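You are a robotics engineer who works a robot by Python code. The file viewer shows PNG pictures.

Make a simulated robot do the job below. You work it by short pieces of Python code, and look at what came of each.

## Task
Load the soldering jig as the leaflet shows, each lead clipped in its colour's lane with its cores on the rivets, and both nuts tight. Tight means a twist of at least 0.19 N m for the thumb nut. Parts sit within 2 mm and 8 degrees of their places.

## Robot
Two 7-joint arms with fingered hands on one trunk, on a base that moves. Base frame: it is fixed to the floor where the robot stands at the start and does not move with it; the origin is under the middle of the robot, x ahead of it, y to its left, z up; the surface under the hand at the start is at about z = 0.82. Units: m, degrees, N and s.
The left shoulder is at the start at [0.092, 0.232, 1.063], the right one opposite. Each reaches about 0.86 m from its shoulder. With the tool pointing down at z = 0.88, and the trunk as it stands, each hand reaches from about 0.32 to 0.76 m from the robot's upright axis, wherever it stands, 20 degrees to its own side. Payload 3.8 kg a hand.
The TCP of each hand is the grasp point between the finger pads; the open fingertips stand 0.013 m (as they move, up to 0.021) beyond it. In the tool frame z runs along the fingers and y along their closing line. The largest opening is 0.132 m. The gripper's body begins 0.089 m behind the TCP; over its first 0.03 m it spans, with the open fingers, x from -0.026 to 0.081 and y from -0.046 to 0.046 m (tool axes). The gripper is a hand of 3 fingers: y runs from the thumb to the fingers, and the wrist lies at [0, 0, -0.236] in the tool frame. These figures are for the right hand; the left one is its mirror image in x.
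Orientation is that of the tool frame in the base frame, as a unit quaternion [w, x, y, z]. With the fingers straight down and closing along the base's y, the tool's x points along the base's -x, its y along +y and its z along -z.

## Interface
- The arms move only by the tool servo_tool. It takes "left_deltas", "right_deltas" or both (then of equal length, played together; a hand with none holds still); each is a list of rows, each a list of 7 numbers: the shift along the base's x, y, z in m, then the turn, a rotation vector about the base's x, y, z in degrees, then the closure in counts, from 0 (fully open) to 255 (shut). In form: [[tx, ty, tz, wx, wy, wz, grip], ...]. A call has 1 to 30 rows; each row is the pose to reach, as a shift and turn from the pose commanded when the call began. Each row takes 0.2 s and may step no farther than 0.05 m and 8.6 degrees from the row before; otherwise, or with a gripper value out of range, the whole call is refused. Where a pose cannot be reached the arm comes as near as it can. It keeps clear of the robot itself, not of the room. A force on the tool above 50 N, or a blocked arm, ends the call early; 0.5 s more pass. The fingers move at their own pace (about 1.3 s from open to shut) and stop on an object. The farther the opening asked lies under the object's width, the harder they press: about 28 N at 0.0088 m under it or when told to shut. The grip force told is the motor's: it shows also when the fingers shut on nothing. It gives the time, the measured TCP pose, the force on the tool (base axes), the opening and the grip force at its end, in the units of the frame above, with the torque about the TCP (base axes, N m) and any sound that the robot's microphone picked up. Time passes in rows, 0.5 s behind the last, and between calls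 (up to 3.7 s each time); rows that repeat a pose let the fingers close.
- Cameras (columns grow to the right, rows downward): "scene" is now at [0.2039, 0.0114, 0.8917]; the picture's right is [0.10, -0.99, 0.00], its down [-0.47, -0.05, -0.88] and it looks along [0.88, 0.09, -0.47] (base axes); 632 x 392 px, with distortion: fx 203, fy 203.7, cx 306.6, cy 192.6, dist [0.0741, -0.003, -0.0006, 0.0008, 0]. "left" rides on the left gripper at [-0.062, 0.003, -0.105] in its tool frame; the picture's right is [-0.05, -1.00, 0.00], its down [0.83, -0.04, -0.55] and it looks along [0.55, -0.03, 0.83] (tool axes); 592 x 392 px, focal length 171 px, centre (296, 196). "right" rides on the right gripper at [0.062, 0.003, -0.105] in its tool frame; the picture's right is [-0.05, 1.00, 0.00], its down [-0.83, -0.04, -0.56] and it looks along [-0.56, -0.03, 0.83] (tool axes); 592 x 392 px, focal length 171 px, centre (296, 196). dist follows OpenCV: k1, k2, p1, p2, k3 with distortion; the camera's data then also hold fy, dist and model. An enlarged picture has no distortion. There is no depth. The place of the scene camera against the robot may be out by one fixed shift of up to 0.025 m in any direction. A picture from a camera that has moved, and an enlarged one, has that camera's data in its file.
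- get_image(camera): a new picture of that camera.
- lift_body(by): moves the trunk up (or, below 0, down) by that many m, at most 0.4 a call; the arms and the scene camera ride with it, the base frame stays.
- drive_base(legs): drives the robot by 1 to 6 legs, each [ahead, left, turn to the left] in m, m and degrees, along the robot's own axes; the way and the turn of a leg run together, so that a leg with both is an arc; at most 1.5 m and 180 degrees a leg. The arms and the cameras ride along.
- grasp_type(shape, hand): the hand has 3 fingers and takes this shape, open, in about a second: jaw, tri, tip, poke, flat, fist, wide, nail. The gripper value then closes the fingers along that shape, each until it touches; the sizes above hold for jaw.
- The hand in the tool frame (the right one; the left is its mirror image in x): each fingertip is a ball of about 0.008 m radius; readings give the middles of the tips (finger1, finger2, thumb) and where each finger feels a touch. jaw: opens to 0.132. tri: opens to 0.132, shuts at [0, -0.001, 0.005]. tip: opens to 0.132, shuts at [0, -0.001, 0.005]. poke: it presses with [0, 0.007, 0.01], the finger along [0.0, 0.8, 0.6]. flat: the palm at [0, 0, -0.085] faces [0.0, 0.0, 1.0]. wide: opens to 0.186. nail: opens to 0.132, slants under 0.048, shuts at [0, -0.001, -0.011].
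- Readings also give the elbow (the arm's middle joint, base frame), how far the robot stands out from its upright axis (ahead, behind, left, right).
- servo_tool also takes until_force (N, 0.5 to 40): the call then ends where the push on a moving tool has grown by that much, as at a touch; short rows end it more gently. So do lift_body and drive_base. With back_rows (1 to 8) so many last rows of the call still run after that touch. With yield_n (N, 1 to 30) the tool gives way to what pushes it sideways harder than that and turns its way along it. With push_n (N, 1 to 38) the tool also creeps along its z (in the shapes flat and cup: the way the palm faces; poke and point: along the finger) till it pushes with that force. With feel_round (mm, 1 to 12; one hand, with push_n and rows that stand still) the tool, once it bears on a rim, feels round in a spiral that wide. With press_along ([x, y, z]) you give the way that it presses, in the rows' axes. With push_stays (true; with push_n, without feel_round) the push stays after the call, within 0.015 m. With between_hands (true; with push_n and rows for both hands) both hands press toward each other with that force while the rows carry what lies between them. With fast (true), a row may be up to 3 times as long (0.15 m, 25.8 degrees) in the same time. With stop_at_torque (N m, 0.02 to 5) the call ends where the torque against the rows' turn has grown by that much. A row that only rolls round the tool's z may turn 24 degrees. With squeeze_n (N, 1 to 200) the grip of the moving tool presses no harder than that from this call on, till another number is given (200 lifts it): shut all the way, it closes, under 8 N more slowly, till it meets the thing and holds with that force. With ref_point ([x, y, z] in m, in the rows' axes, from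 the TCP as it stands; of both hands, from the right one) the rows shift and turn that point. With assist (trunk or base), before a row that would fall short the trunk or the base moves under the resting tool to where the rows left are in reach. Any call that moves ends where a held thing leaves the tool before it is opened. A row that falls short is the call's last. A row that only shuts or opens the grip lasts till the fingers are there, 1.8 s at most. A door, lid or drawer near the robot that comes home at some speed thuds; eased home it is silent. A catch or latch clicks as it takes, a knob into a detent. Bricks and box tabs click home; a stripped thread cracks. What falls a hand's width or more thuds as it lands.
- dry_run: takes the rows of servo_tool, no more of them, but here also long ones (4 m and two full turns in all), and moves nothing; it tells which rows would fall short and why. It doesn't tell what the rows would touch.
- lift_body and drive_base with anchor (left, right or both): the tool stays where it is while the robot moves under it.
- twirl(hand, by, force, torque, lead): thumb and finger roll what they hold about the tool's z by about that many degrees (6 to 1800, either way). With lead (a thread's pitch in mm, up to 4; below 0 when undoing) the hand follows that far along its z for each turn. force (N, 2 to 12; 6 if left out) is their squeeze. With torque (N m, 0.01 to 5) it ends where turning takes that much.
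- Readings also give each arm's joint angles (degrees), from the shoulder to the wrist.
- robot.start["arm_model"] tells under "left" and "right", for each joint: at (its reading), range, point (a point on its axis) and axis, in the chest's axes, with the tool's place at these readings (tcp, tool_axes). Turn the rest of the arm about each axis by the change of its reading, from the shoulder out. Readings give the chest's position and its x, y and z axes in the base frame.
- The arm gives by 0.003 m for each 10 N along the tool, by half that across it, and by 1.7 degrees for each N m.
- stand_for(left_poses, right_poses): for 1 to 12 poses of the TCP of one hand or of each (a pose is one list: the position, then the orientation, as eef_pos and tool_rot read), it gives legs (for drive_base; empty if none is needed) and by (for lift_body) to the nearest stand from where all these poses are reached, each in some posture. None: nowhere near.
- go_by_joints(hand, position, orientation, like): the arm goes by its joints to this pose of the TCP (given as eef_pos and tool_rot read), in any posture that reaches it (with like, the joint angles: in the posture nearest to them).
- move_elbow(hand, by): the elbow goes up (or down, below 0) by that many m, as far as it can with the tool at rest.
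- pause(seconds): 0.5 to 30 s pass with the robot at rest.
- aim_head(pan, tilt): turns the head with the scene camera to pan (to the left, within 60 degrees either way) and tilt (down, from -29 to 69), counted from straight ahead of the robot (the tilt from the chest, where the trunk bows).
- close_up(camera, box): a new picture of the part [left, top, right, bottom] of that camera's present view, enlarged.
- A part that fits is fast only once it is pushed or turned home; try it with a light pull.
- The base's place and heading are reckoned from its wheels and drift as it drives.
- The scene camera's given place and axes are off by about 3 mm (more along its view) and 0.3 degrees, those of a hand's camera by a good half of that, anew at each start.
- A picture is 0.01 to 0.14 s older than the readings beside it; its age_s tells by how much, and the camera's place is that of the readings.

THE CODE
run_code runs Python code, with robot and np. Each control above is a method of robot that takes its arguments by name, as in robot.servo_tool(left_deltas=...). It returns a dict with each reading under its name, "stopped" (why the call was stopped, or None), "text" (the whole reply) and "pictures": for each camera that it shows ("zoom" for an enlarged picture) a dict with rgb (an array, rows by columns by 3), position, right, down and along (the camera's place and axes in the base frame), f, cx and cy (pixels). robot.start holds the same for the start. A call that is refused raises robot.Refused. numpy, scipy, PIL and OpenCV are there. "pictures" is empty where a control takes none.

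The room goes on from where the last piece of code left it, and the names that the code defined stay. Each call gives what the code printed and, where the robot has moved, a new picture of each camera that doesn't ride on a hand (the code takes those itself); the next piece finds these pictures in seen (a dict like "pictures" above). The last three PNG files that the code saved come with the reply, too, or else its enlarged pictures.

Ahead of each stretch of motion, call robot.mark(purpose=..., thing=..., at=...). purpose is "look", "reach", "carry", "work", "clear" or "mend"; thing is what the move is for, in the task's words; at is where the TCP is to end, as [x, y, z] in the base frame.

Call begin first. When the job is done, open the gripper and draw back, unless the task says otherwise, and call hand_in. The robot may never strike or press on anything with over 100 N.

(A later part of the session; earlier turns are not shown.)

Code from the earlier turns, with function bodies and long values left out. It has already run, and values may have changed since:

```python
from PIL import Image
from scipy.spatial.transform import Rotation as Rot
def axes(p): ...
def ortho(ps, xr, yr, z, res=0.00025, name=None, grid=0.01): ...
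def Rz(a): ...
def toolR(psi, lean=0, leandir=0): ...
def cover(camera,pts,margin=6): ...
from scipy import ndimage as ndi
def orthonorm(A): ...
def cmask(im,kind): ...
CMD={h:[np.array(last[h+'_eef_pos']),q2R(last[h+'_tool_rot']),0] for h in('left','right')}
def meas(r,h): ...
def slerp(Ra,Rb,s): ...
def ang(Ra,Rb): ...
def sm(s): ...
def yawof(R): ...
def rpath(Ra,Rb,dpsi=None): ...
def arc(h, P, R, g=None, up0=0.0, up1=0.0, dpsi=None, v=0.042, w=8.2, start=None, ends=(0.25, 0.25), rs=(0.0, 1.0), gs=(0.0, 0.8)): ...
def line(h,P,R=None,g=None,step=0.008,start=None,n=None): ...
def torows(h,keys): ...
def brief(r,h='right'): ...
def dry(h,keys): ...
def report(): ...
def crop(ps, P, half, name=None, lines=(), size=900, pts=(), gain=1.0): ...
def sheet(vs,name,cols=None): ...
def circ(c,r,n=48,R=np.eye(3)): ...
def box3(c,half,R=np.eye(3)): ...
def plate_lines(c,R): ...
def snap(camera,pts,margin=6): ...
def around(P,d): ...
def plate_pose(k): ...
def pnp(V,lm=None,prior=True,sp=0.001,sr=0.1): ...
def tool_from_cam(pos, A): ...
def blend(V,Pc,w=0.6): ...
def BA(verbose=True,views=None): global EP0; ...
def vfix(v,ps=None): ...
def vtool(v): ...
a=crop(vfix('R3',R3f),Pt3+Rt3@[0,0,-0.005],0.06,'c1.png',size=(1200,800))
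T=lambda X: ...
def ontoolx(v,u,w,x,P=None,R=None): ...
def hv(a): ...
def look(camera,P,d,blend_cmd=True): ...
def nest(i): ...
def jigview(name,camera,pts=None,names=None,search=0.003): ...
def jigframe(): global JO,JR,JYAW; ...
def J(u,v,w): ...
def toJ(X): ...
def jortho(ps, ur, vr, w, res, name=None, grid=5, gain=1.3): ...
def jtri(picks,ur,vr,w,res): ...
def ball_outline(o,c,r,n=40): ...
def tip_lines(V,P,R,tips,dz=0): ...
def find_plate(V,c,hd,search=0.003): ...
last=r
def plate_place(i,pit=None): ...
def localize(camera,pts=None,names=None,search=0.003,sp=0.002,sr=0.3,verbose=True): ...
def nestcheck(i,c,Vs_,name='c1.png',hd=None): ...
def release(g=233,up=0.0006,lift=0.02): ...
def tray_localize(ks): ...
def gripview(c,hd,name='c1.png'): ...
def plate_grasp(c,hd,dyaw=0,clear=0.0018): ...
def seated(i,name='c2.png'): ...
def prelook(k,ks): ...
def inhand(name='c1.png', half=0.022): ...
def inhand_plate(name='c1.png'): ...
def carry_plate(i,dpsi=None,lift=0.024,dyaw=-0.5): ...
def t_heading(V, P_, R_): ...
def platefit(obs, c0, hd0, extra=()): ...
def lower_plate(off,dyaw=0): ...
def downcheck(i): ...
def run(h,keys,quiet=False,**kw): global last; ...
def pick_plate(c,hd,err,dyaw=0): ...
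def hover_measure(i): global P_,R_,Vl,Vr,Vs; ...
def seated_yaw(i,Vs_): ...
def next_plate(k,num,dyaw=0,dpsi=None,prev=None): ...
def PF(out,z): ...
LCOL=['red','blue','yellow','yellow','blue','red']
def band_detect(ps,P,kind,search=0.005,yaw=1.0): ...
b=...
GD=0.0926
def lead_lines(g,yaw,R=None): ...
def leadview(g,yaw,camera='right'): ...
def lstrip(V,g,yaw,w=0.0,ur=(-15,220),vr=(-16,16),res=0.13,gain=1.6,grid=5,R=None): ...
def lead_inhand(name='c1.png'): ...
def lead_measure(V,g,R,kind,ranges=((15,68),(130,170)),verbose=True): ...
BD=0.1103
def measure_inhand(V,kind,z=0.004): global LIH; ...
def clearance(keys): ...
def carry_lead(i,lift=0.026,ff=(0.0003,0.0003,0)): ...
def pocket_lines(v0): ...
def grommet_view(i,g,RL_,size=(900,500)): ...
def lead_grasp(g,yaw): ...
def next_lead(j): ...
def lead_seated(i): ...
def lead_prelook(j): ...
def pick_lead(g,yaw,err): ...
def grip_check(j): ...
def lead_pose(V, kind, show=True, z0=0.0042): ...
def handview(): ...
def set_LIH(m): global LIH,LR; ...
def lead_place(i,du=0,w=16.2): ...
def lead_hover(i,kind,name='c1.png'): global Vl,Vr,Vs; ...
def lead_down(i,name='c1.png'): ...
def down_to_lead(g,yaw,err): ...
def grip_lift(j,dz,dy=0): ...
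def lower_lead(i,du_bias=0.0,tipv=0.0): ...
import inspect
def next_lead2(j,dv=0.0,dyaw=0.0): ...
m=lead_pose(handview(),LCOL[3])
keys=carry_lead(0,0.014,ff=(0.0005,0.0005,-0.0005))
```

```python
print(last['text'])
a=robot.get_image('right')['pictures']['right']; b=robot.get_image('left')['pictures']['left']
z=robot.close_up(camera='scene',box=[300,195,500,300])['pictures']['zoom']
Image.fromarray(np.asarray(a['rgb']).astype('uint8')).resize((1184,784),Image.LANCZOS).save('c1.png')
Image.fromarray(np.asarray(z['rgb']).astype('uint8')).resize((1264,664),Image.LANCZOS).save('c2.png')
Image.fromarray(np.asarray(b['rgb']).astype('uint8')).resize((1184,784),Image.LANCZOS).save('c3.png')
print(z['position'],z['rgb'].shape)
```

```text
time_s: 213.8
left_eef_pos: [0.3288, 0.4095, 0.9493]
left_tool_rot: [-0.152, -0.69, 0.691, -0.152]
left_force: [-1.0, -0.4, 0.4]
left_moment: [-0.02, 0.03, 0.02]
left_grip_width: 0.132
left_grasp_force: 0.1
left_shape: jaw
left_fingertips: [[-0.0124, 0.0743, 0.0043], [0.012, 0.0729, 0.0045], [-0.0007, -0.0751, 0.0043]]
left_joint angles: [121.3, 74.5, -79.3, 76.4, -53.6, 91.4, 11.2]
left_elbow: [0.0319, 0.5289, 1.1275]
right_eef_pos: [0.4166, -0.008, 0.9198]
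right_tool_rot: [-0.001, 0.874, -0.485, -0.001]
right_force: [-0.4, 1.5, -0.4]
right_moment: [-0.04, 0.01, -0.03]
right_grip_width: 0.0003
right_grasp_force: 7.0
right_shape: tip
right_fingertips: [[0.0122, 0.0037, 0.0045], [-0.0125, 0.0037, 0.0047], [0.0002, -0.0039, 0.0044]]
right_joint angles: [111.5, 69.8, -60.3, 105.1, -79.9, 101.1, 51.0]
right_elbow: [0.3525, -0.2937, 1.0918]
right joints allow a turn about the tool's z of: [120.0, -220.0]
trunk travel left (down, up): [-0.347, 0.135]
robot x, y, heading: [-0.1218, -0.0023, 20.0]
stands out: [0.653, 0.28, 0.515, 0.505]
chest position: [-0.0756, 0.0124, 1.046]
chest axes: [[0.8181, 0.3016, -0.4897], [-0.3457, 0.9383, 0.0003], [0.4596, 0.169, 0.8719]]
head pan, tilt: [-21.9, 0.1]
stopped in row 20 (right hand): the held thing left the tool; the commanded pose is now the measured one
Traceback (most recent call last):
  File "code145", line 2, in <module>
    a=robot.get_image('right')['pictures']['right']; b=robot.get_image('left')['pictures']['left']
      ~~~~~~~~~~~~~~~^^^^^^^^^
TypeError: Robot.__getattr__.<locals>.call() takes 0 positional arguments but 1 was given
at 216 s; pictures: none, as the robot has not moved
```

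```python
a=robot.get_image(camera='right')['pictures']['right']; b=robot.get_image(camera='left')['pictures']['left']
z=robot.close_up(camera='scene',box=[300,195,500,300])['pictures']['zoom']
Image.fromarray(np.asarray(a['rgb']).astype('uint8')).resize((1184,784),Image.LANCZOS).save('c1.png')
Image.fromarray(np.asarray(z['rgb']).astype('uint8')).resize((1264,664),Image.LANCZOS).save('c2.png')
Image.fromarray(np.asarray(b['rgb']).astype('uint8')).resize((1184,784),Image.LANCZOS).save('c3.png')
print(z['position'],z['rgb'].shape)
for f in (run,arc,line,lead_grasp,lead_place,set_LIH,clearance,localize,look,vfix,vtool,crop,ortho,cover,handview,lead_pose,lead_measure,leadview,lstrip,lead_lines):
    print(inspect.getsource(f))
```

```text
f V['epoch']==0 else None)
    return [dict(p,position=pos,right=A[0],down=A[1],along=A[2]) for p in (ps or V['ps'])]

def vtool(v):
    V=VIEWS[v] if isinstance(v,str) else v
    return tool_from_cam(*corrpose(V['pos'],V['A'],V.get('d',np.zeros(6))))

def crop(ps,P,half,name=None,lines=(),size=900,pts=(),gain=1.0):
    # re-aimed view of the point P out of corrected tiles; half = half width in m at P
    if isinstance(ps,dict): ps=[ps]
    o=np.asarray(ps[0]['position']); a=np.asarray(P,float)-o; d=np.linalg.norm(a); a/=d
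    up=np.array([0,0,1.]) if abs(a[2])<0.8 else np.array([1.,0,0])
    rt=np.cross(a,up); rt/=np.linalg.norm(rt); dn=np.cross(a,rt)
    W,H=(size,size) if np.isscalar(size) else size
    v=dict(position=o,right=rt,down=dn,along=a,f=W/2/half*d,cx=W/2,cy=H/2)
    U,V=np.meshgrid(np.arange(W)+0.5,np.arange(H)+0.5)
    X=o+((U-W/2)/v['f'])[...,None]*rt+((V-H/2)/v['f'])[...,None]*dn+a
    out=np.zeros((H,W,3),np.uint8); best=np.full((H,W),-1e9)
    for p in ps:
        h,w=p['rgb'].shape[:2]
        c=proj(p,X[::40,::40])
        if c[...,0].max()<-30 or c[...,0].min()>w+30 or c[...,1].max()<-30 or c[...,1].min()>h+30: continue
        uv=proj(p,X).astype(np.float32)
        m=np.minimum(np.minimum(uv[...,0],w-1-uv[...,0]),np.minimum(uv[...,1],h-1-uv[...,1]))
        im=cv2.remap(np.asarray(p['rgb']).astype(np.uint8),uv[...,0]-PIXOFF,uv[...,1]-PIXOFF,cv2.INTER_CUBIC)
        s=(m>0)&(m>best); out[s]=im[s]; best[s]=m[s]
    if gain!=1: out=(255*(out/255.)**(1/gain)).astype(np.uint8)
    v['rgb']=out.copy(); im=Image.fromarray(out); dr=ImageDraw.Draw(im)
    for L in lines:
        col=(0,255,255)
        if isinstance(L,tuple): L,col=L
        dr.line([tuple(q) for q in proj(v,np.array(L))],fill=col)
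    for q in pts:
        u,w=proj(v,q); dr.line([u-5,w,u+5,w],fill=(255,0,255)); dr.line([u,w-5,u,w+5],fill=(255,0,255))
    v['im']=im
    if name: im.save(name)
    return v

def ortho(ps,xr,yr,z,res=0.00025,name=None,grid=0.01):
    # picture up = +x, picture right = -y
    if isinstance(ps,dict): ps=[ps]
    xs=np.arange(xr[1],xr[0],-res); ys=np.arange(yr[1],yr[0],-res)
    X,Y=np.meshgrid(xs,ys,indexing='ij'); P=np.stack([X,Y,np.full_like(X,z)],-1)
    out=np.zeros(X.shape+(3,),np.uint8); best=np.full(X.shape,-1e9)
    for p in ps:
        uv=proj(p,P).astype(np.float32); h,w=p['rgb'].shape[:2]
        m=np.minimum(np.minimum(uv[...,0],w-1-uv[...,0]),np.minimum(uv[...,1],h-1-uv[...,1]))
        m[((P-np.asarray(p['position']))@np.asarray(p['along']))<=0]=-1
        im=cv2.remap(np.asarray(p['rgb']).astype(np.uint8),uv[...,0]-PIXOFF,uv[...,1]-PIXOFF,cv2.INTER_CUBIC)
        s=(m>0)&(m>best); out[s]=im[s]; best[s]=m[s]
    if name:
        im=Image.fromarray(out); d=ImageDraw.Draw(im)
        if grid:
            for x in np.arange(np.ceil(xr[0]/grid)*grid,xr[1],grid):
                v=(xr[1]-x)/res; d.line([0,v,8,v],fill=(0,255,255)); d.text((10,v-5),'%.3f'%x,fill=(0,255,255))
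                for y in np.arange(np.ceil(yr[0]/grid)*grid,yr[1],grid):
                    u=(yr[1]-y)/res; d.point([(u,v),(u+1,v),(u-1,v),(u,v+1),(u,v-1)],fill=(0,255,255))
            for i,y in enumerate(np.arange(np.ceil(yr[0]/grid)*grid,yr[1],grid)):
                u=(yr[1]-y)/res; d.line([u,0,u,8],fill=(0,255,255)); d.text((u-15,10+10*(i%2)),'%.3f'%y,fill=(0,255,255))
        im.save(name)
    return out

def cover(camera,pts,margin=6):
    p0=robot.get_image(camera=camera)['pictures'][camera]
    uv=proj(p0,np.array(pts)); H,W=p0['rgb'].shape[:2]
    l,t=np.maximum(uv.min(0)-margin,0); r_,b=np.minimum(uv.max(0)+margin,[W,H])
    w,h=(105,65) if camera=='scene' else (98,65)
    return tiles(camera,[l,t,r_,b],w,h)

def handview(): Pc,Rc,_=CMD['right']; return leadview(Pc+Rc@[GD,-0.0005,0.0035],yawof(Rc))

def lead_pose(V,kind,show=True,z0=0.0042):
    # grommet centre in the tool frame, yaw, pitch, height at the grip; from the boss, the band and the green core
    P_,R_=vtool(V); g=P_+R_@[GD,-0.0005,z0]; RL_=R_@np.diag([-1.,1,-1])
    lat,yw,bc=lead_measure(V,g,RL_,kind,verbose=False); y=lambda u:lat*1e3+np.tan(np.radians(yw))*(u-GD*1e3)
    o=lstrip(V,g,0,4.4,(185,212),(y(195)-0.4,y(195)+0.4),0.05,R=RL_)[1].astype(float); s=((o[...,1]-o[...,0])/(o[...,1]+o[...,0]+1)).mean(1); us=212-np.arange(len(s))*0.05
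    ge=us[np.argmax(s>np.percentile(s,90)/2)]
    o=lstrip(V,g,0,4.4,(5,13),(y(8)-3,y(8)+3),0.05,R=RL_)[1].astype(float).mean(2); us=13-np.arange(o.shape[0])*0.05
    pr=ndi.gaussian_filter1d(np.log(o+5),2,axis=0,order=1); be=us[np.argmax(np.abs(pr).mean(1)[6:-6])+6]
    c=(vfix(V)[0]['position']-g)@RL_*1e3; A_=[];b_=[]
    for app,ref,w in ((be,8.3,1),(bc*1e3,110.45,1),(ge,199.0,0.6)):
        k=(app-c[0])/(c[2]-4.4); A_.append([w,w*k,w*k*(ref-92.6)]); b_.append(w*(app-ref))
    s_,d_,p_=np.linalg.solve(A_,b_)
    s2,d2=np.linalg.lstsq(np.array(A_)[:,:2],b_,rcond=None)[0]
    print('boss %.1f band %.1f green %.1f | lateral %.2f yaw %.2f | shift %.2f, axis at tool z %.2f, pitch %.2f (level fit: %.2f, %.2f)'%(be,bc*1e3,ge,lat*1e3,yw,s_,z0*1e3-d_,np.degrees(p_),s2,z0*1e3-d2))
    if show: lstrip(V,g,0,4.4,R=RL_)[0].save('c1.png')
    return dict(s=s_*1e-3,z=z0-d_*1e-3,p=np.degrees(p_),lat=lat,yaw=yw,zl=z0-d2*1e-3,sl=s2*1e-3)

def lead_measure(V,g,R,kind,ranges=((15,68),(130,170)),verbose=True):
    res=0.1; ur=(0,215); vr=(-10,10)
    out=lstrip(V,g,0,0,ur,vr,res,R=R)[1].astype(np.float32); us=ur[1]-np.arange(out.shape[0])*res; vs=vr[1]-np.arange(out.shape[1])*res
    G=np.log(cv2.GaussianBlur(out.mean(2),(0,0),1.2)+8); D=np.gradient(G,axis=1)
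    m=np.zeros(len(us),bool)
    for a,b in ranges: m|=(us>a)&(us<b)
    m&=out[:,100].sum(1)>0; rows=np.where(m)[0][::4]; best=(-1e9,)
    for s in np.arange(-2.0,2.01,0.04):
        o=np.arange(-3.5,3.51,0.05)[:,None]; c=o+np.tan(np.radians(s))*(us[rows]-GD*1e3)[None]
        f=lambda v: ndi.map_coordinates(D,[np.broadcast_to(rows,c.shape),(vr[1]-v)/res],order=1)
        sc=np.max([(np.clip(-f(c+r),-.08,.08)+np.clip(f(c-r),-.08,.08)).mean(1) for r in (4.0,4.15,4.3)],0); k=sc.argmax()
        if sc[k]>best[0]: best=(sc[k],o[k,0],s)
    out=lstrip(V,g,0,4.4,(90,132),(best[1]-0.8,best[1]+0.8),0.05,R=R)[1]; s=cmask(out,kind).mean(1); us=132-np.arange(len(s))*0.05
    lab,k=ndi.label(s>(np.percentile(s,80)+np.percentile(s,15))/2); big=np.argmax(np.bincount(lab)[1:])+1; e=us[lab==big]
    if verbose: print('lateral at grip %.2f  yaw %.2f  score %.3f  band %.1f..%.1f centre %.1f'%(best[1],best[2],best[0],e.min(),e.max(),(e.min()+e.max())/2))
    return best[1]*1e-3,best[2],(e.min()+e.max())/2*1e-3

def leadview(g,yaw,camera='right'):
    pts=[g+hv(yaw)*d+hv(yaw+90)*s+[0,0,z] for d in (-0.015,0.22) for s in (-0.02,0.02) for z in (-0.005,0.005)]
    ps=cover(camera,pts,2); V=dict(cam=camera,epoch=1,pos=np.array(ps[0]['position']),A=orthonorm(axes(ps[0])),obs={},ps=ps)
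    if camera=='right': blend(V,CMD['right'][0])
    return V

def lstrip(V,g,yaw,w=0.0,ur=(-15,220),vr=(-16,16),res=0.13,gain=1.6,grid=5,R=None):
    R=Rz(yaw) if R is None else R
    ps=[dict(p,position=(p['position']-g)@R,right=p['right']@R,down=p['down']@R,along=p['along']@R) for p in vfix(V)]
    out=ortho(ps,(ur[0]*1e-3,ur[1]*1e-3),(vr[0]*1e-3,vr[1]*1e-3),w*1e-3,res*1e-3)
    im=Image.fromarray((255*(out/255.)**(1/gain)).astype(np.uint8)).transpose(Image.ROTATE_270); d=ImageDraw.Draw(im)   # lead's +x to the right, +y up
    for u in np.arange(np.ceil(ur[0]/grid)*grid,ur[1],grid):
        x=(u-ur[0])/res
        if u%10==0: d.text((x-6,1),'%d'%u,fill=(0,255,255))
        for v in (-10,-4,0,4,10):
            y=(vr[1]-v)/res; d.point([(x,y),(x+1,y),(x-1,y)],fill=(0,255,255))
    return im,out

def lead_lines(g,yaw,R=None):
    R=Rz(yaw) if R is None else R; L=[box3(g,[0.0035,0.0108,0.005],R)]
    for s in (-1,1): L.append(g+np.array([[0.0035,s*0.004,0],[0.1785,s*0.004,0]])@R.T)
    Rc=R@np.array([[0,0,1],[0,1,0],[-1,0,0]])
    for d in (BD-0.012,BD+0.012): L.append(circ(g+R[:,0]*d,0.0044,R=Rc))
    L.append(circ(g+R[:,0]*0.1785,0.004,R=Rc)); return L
at 218 s; pictures: c1.png, c2.png, c3.png
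```

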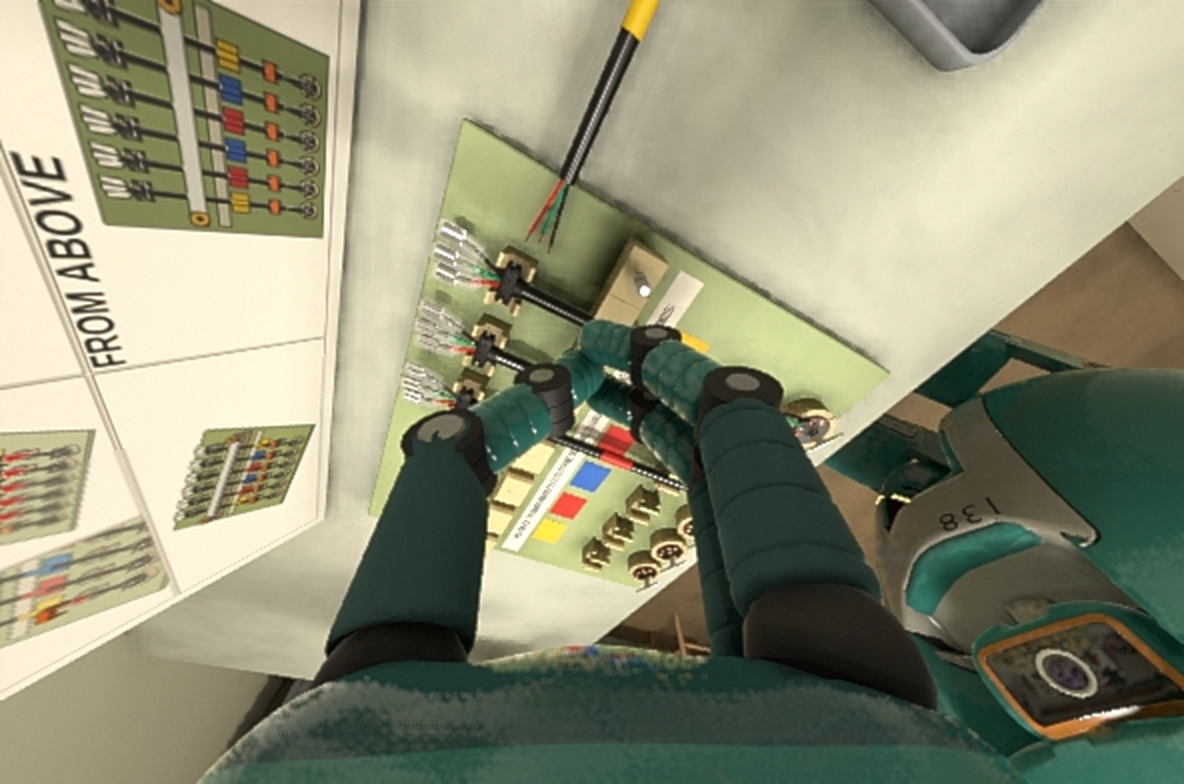

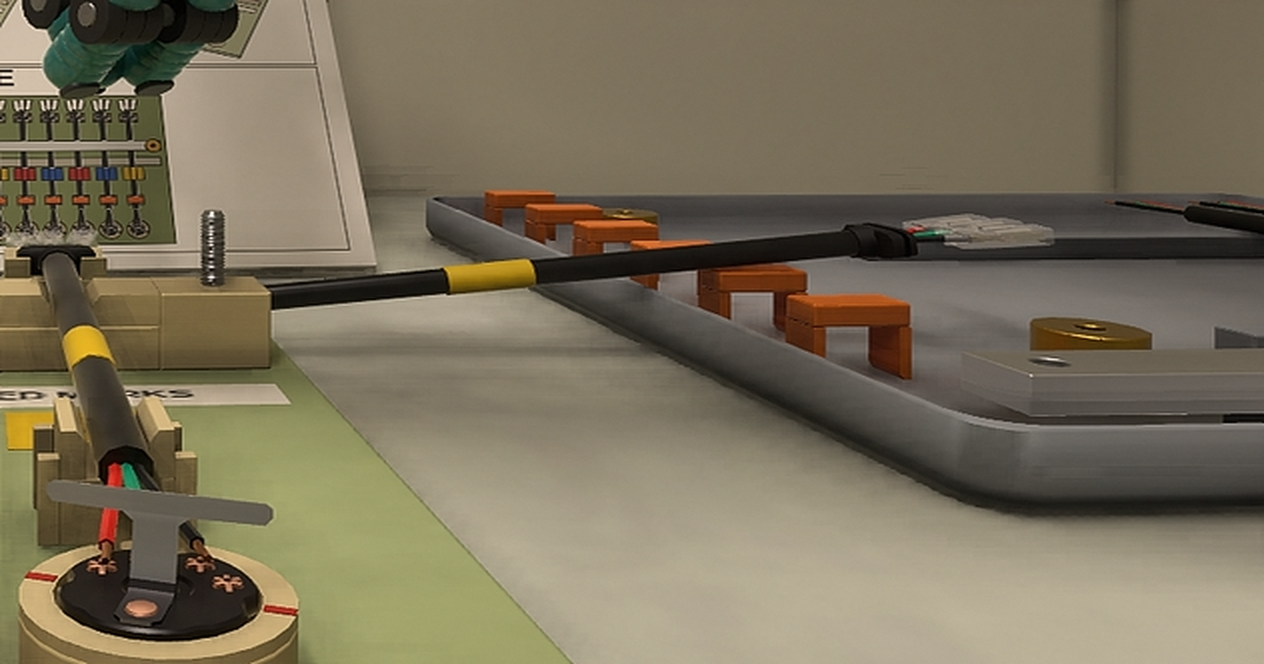

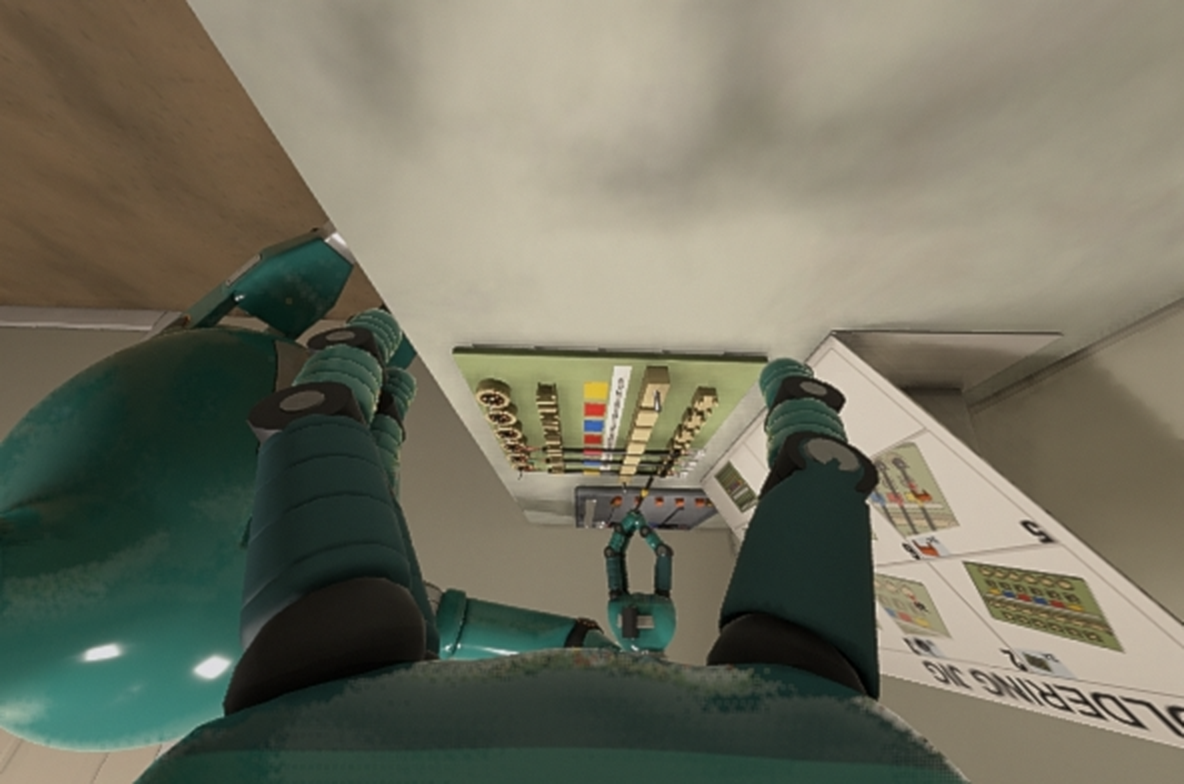

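```python
box=[np.array([x,y,zz]) for x in (0.42,0.48) for y in (-0.25,-0.02) for zz in (0.825,0.86)]
def mkview(camera,pts,margin=2):
    ps=cover(camera,pts,margin); V=dict(cam=camera,epoch=1,pos=np.array(ps[0]['position']),A=orthonorm(axes(ps[0])),obs={},ps=ps); return V
VS=mkview('scene',box); VR=mkview('right',box); VL=mkview('left',box)
print(VS['pos'],VR['pos'],VL['pos'])
o1=ortho(vfix(VR),(0.40,0.50),(-0.26,0.0),0.837,0.00016,name='c1.png')
crop(vfix(VS),[0.45,-0.14,0.84],0.13,'c2.png',size=(1700,500),gain=1.5)
crop(vfix(VL),[0.45,-0.12,0.84],0.07,'c3.png',size=(900,900),gain=1.5);
```

```text
[0.0795 0.0259 0.9456] [ 0.4485 -0.0631  1.0243] [0.3254 0.5093 1.0193]
at 221 s; pictures: c1.png, c2.png, c3.png
```

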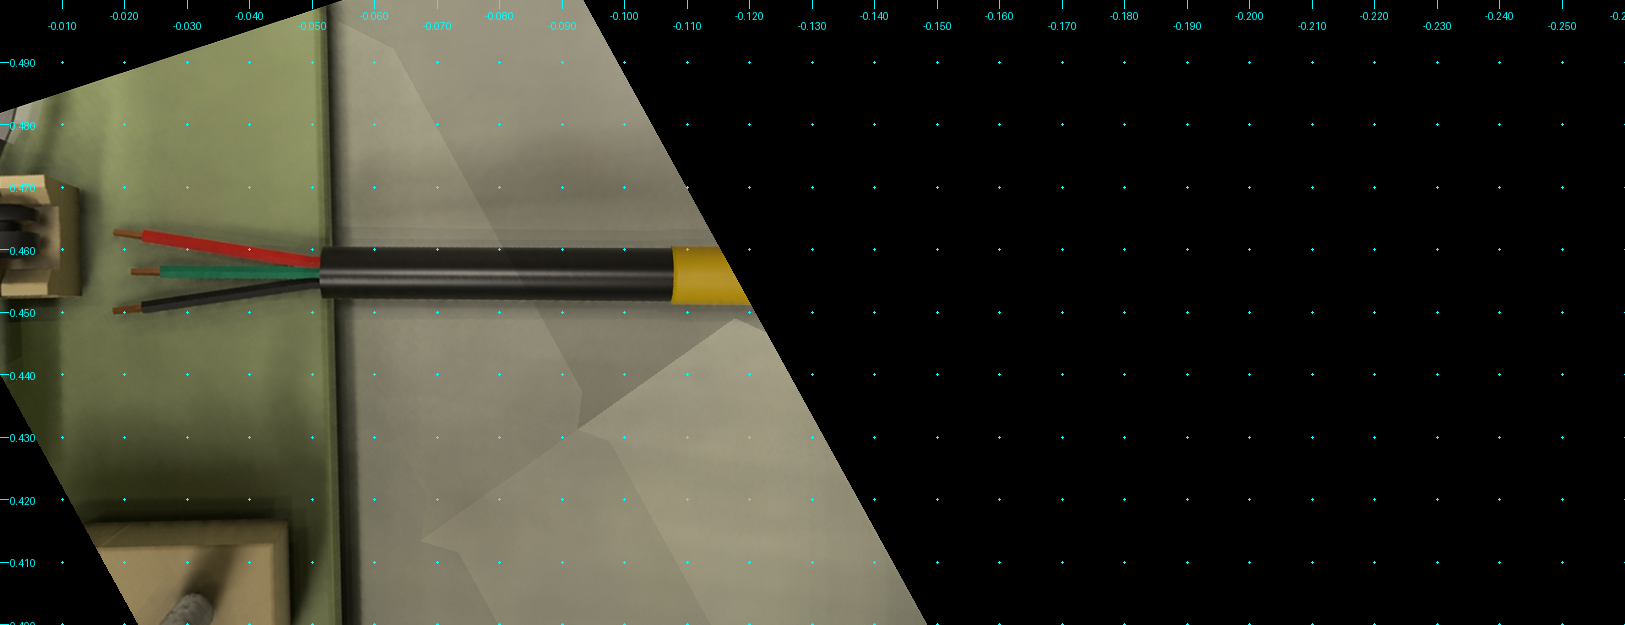

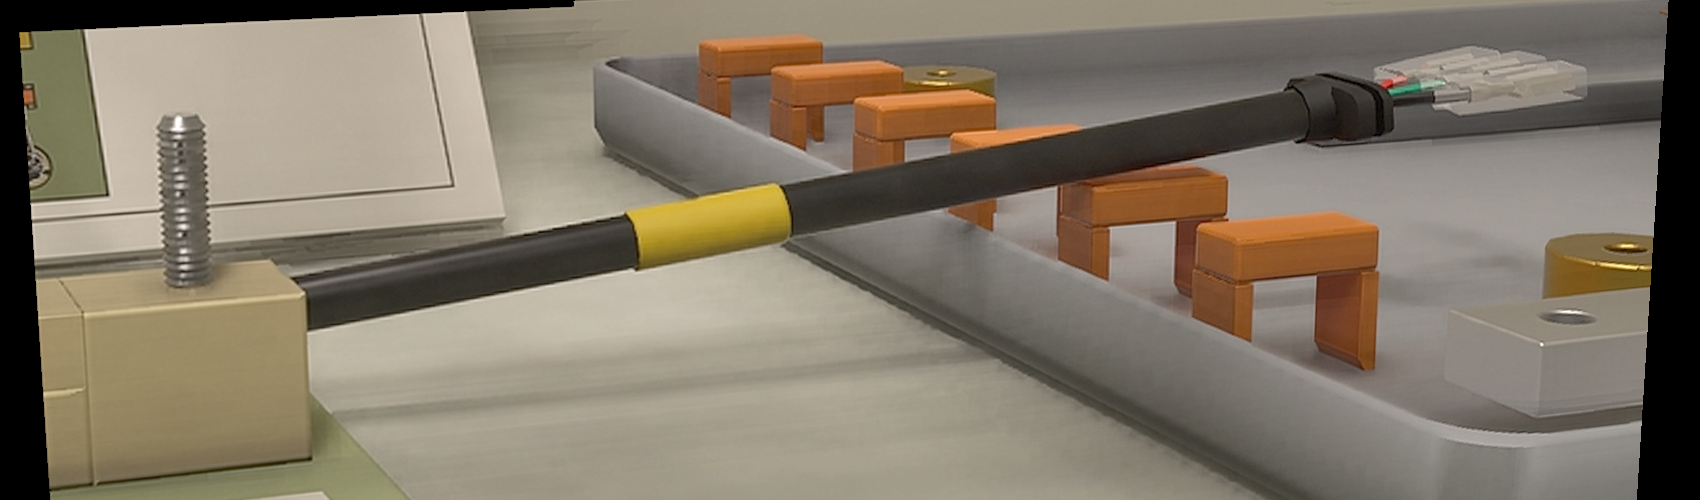

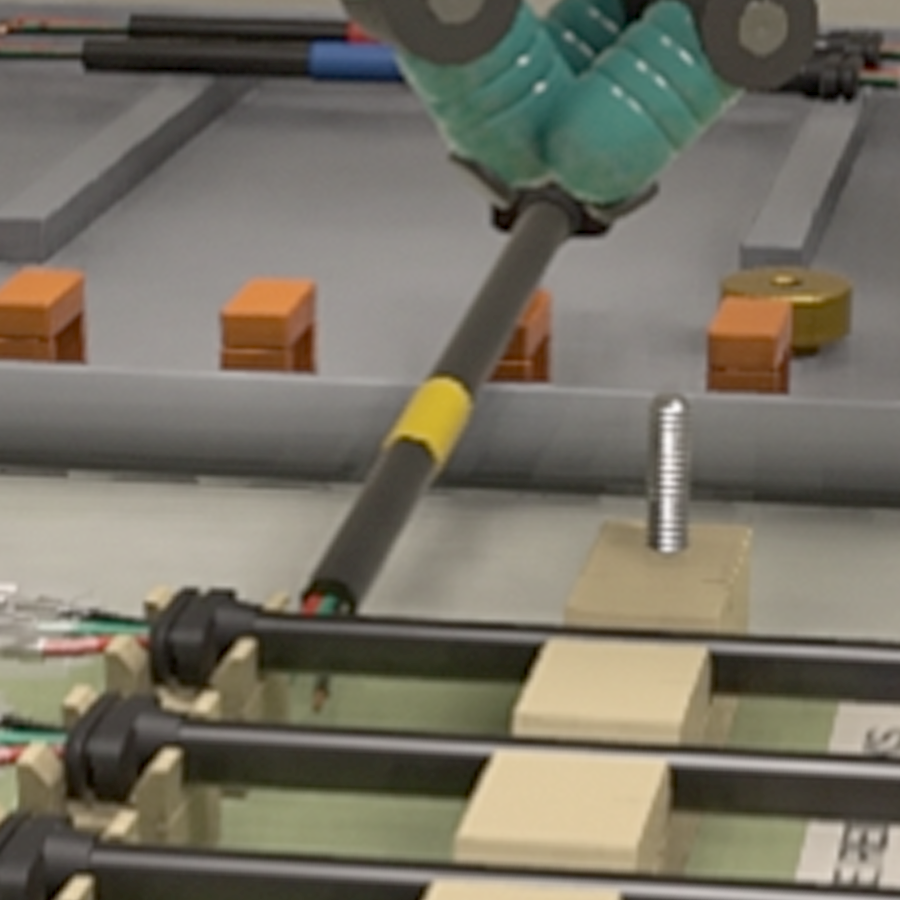

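```python
VSl=localize('scene',sp=0.002,sr=0.3); VS['d']=VSl['d']
v=crop(vfix(VS),[0.45,-0.14,0.84],0.13,size=(1700,500),gain=1.5)
def ray(v,u,w):
    d=np.asarray(v['along'])+(u-v['cx'])/v['f']*np.asarray(v['right'])+(w-v['cy'])/v['f']*np.asarray(v['down']); return np.asarray(v['position']),d/np.linalg.norm(d)
def onplane(v,u,w,ax,val):
    o,d=ray(v,u,w); return o+d*(val-o[ax])/d[ax]
im=v['rgb'].astype(float); s=cmask(v['rgb'],'yellow'); 
yy,xx=np.where((im[...,0]>150)&(im[...,2]<90)&(im[...,1]>0.78*im[...,0])&(np.arange(1700)[None]>600)&(np.arange(1700)[None]<850)&(np.arange(500)[:,None]>150))
print(xx.mean(),yy.mean(),xx.min(),xx.max()); B=onplane(v,xx.mean()+0.5,yy.mean()+0.5,0,0.4557); print('band',B)
v['im'].save('c2.png')
G=im.mean(2)
for u in (330,400,500,600,820,900,1150,1250):
    c=int(np.interp(u,[330,700,1250],[302,228,120])); col=G[c-40:c+40,u-2:u+3].mean(1); d=ndi.gaussian_filter1d(np.log(col+5),1.0,order=1)
    t=np.argmin(d[:30]); b=np.argmax(d[50:])+50; print(u,c-40+t,c-40+b,np.round(onplane(v,u,c-40+(t+b)/2+0.5,0,0.4557),4))
```

```text
scene 8 of 8 med 0.04 [-0.57  0.02 -0.21] [ 0.03  0.13 -0.08]
713.4597061098222 216.1325599381284 631 792
band [ 0.4557     -0.12002979  0.84569969]
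330 269 326 [ 0.4557 -0.0613  0.8383]
400 257 312 [ 0.4557 -0.0715  0.8394]
500 237 292 [ 0.4557 -0.0865  0.8411]
600 218 273 [ 0.4557 -0.1019  0.8426]
820 176 229 [ 0.4557 -0.1374  0.8465]
900 163 215 [ 0.4557 -0.1508  0.8476]
1150 115 165 [ 0.4557 -0.1949  0.8524]
1250 96 146 [ 0.4557 -0.2134  0.8543]
at 224 s; pictures: c2.png
```

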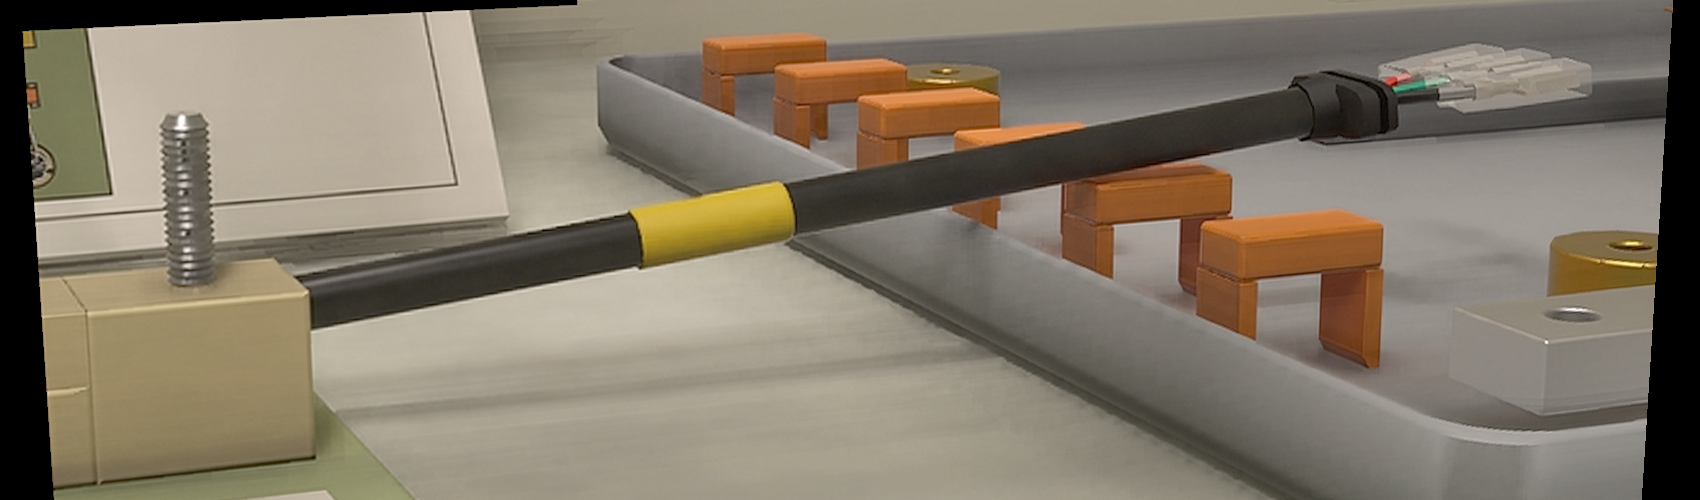

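```python
RLf=Rz(89.4)@Rot.from_euler('y',6.0,degrees=True).as_matrix()
Gp=np.array([0.4555,-0.1376,0.8465]); gf=Gp-RLf[:,0]*GD
Rt=RLf@np.diag([-1.,1,-1]); Pg=Gp+RLf[:,2]*0.0032
robot.mark(purpose='mend',thing='dropped yellow lead',at=Pg.tolist())
keys=arc('right',Pg+RLf[:,2]*0.032,Rt,g=224,up0=0.0,up1=0.03,ends=(0.4,0.4)); print(len(keys)); dry('right',keys)
run('right',keys);
```

```text
7
every row is in reach
t 225.9 stop: None | pos [ 0.4571 -0.133   0.8799] err mm [ 1.6  0.9 -1.6] rot err [-0.2  0.1  0.1] F [0.3, 0.2, 0.1] M [-0.04, -0.01, -0.01] w 0.0182 gf 0.2
   tips [[0.0119, 0.0157, 0.0055], [-0.0122, 0.0149, 0.0051], [0.0002, -0.0178, 0.0044]] q [103.1, 84.3, -62.1, 105.3, -83.7, 99.8, 67.1]
   > right joints allow a turn about the tool's z of: [100.0, -240.0]
at 226 s; pictures: scene
```

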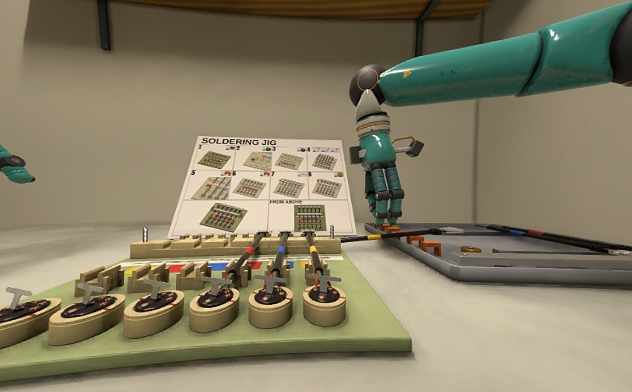

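```python
def leadviewR(g,RL):
    pts=[g+RL@[d,s,z] for d in (-0.015,0.22) for s in (-0.02,0.02) for z in (-0.005,0.005)]
    V=mkview('right',pts); blend(V,CMD['right'][0]); return V
V=leadviewR(gf,RLf); P_,R_=vtool(V); err=P_-CMD['right'][0]; print('tool-cmd',np.round(err*1e3,2),np.round(Rot.from_matrix(R_@CMD['right'][1].T).as_rotvec(degrees=True),2))
lat,yw,bc=lead_measure(V,gf,RLf,'yellow',ranges=((15,90),(130,170)))
g2=gf+RLf[:,0]*(bc-BD)+RLf[:,1]*(lat-np.tan(np.radians(yw))*GD); RL2=RLf@Rz(yw); print(g2,g2+RL2[:,0]*GD)
Vs2=look('scene',[0.455,-0.14,0.85],0.1); VSl=localize('scene',sp=0.002,sr=0.3); Vs2['d']=VSl['d']
cs=crop(vfix(Vs2),[0.455,-0.15,0.853],0.1,lines=lead_lines(g2,0,RL2)+tip_lines(Vs2,P_,R_,last['right_fingertips']),size=(1808,600),gain=1.4)['im']
a_=lstrip(V,g2,0,0.0,R=RL2,vr=(-25,25))[0]; S=Image.new('RGB',(1808,600+a_.size[1])); S.paste(a_,(0,0)); S.paste(cs,(0,a_.size[1])); S.save('c1.png')
```

```text
tool-cmd [ 0.33 -0.46  0.5 ] [-0.16  0.06  0.04]
lateral at grip 2.75  yaw 0.08  score 0.139  band 99.3..124.0 centre 111.7
[ 0.45192912 -0.2283177   0.85603822] [ 0.45276421 -0.13622876  0.8463589 ]
scene 8 of 8 med 0.07 [-0.08  0.13  0.06] [ 0.05  0.03 -0.01]
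at 226 s; pictures: c1.png
```

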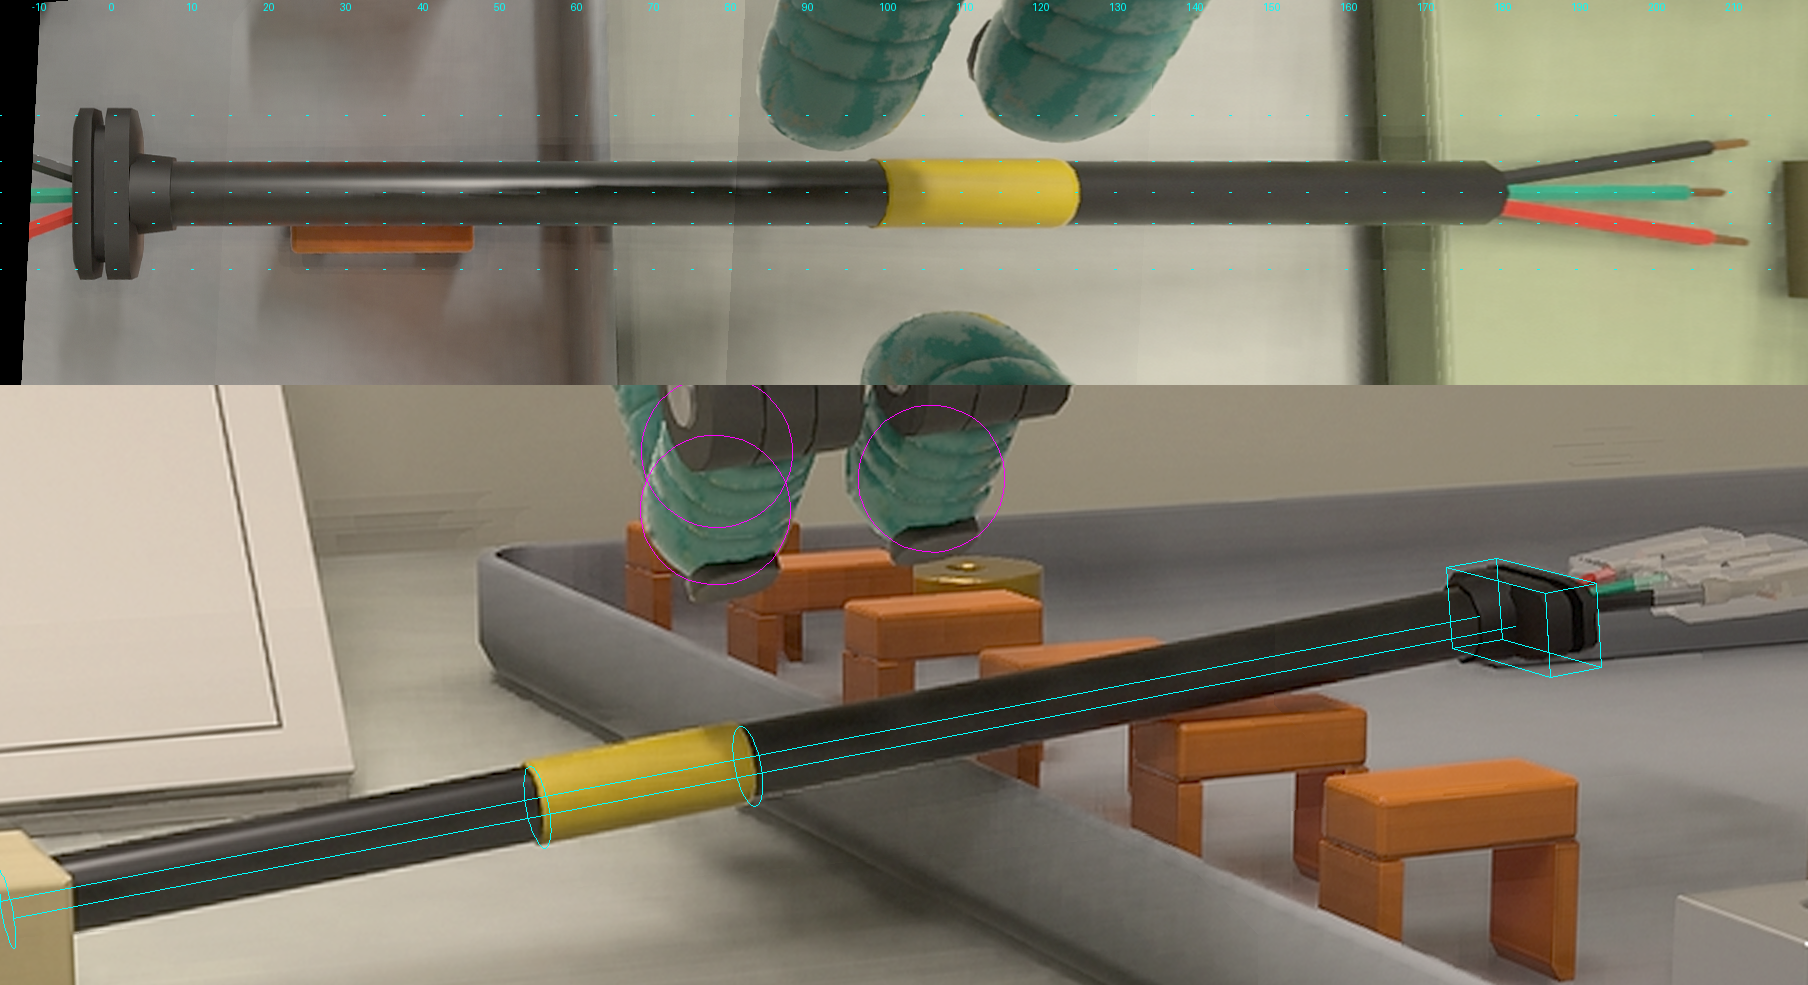

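```python
Rt=RL2@Rz(-0.2)@np.diag([-1.,1,-1]); Pg=g2+RL2[:,0]*(GD-0.0003)+RL2[:,2]*0.0037+Rt[:,1]*0.0002-[err[0],err[1],0]
keys=line('right',Pg+RL2[:,2]*0.014,Rt,n=1); keys+=line('right',Pg,Rt,start=keys[-1],n=3)
run('right',keys);
```

```text
t 227.0 stop: None | pos [ 0.4533 -0.1356  0.8496] err mm [ 1.1  0.1 -0.5] rot err [-0.1  0.1  0.1] F [0.1, -0.4, -1.0] M [0.02, -0.03, -0.02] w 0.0183 gf 0.0
   tips [[0.0119, 0.0157, 0.0055], [-0.0122, 0.0149, 0.0051], [0.0002, -0.0178, 0.0044]] q [99.6, 84.5, -64.3, 107.3, -86.0, 94.9, 67.9]
   > right joints allow a turn about the tool's z of: [100.0, -240.0]
at 227 s; pictures: scene
```

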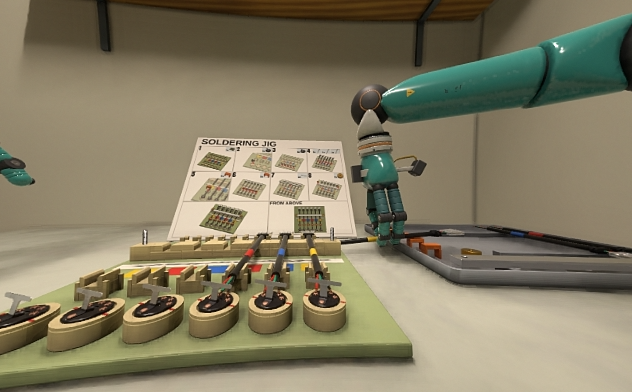

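```python
def handview():
    Pc,Rc,_=CMD['right']; return leadviewR(Pc+Rc@[GD,-0.0005,0.0035],Rc@np.diag([-1.,1,-1]))
m=lead_pose(handview(),'yellow')
```

```text
boss 8.1 band 111.0 green 199.0 | lateral -0.85 yaw 0.04 | shift 0.03, axis at tool z 3.40, pitch -0.44 (level fit: -0.04, 3.88)
at 227 s; pictures: c1.png
```

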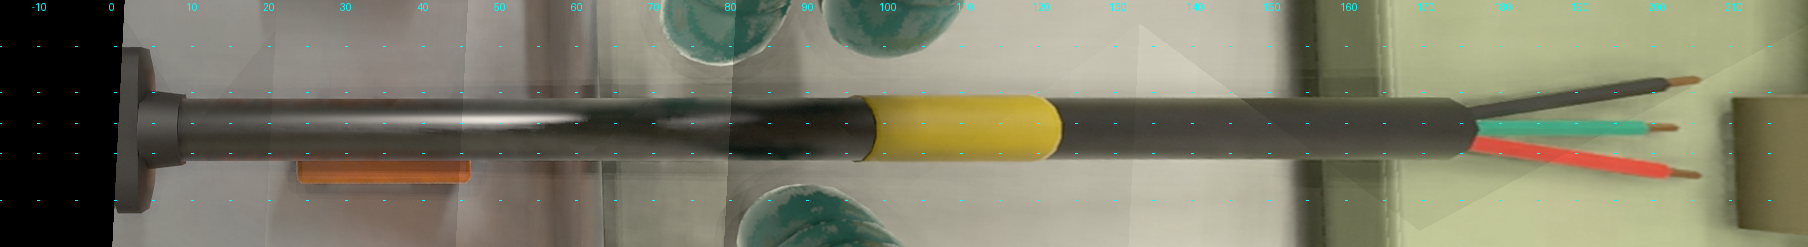

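```python
Pc,Rc,_=CMD['right']; P1=Pc+Rc@[0,-0.0009,0.0003]
run('right',[(P1,Rc,224)]+[(P1,Rc,255)]*2,squeeze_n=7)
robot.mark(purpose="carry", thing="yellow lead to its lane", at=J(124,105,20).tolist())
keys=line('right',P1+[0,0,0.006],n=2); keys+=line('right',P1+[0,0,0.022],toolR(yawof(Rc)),start=keys[-1],n=3)
run('right',keys);
```

```text
t 228.5 stop: None | pos [ 0.4544 -0.1351  0.8499] err mm [1.3 0.6 0.1] rot err [-0.1  0.1  0.1] F [-0.4, -0.5, 0.7] M [-0.01, 0.0, 0.01] w 0.0062 gf 6.3
   tips [[0.0123, 0.0099, 0.0052], [-0.0116, 0.0114, 0.0054], [0.0006, -0.0109, 0.0041]] q [99.6, 84.4, -64.3, 107.1, -86.0, 94.9, 67.7]
   > left_mean force: [-0.31, -0.28, 0.05]
   > right_mean force: [0.17, 0.4, 0.36]
   > right_touch: [[0.011, 0.0039, 0.0051], [-0.0125, 0.0038, 0.0039], [-0.0004, -0.0059, 0.0026]]
   > right joints allow a turn about the tool's z of: [100.0, -240.0]
t 229.9 stop: None | pos [ 0.4547 -0.1363  0.8721] err mm [ 1.6 -0.6  0.3] rot err [-0.1 -0.1  0.2] F [-1.1, -0.7, -0.9] M [0.01, 0.02, -0.03] w 0.0061 gf 7.2
   tips [[0.0123, 0.0099, 0.0052], [-0.0114, 0.0101, 0.0056], [0.0006, -0.0109, 0.0041]] q [99.2, 88.6, -61.2, 107.7, -81.5, 91.8, 64.9]
   > right_touch: [[0.0107, 0.0044, 0.0037], [-0.0121, 0.0038, 0.004], [-0.0002, -0.005, 0.0035]]
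   > right joints allow a turn about the tool's z of: [100.0, -230.0]
at 230 s; pictures: scene
```

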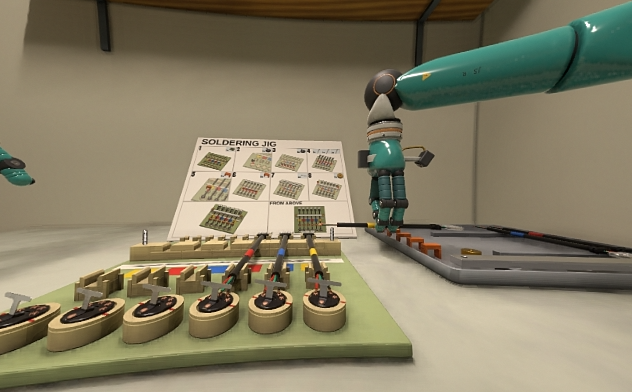

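```python
m=lead_pose(handview(),'yellow')
Vs2=look('scene',[0.455,-0.225,0.868],0.03); P_,R_=vtool(handview()); set_LIH(m); g=P_+R_@LIH[0]
Vl2=look('left',[0.455,-0.1,0.868],0.03)
sheet([crop(vfix(Vs2),g,0.03,lines=lead_lines(g,0,R_@LR),size=(800,500),gain=1.6),crop(vfix(Vl2),g+(R_@LR)[:,0]*0.2,0.03,lines=lead_lines(g,0,R_@LR),size=(800,500),gain=1.6)],'c2.png')
```

```text
boss 8.1 band 111.3 green 202.5 | lateral -0.15 yaw 0.72 | shift -0.20, axis at tool z 3.08, pitch 0.60 (level fit: -0.12, 2.42)
at 230 s; pictures: c1.png, c2.png
```

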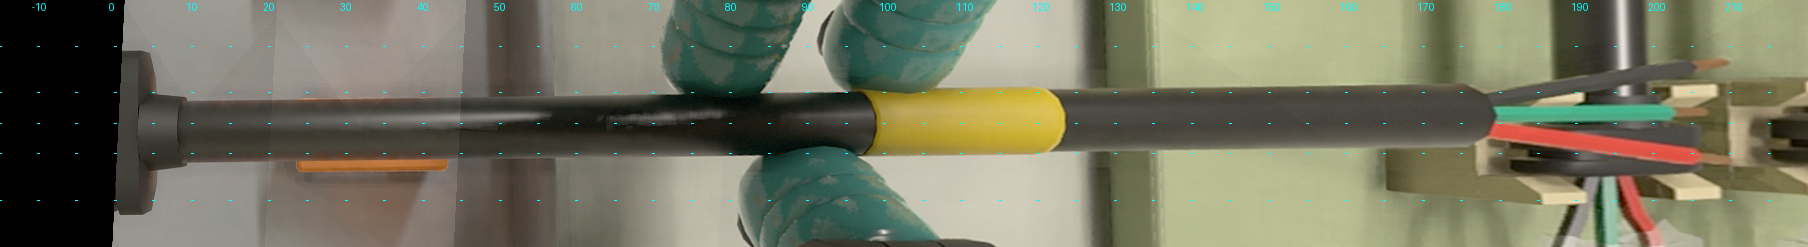

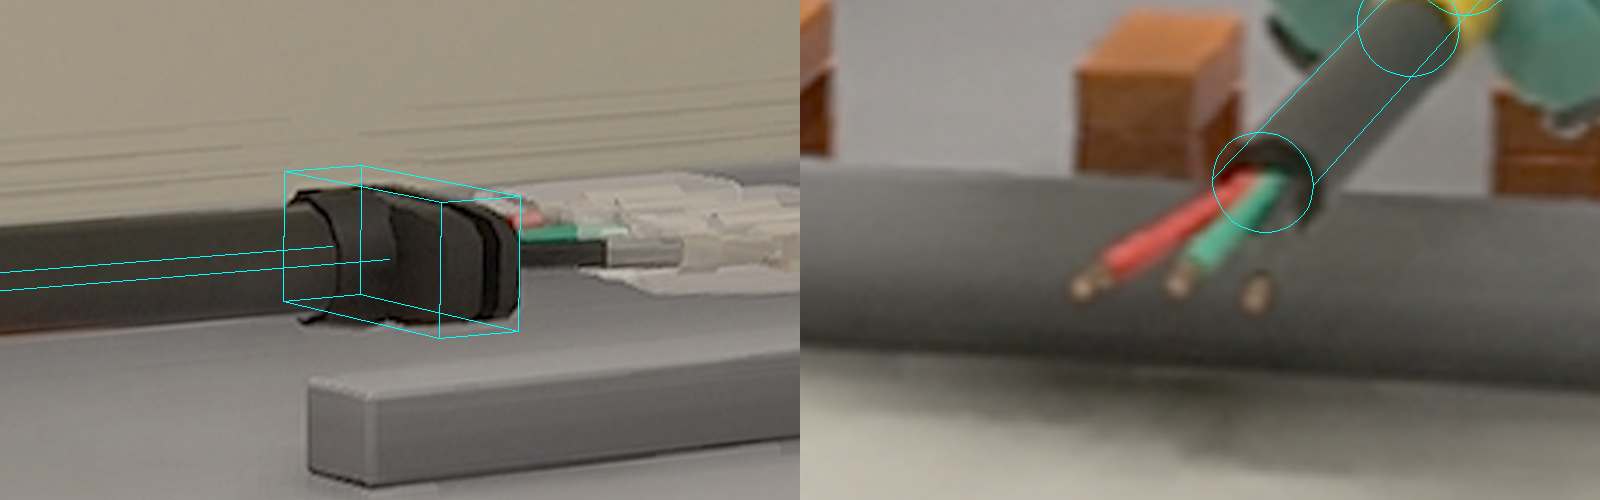

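```python
set_LIH(m); keys=carry_lead(0,0.013,ff=(0.0005,0.0005,-0.0005)); dry('right',keys)
run('right',keys);
```

```text
17
clear of wall, leaflet, studs [0.299 0.049 0.037]
every row is in reach
t 233.7 stop: None | pos [0.365  0.2109 0.8642] err mm [1.6 1.1 0.4] rot err [-0.  -0.1 -0. ] F [-0.8, 0.1, -0.2] M [0.0, -0.02, -0.01] w 0.0061 gf 6.9
   tips [[0.0123, 0.0099, 0.0052], [-0.0114, 0.0101, 0.0056], [0.0006, -0.0109, 0.0041]] q [117.9, 32.7, -69.5, 81.1, -89.6, 95.7, 3.6]
   > right_touch: [[0.0108, 0.0037, 0.0038], [-0.0119, 0.0038, 0.0042], [-0.0002, -0.0048, 0.0029]]
   > right joints allow a turn about the tool's z of: [170.0, -170.0]
at 234 s; pictures: scene
```

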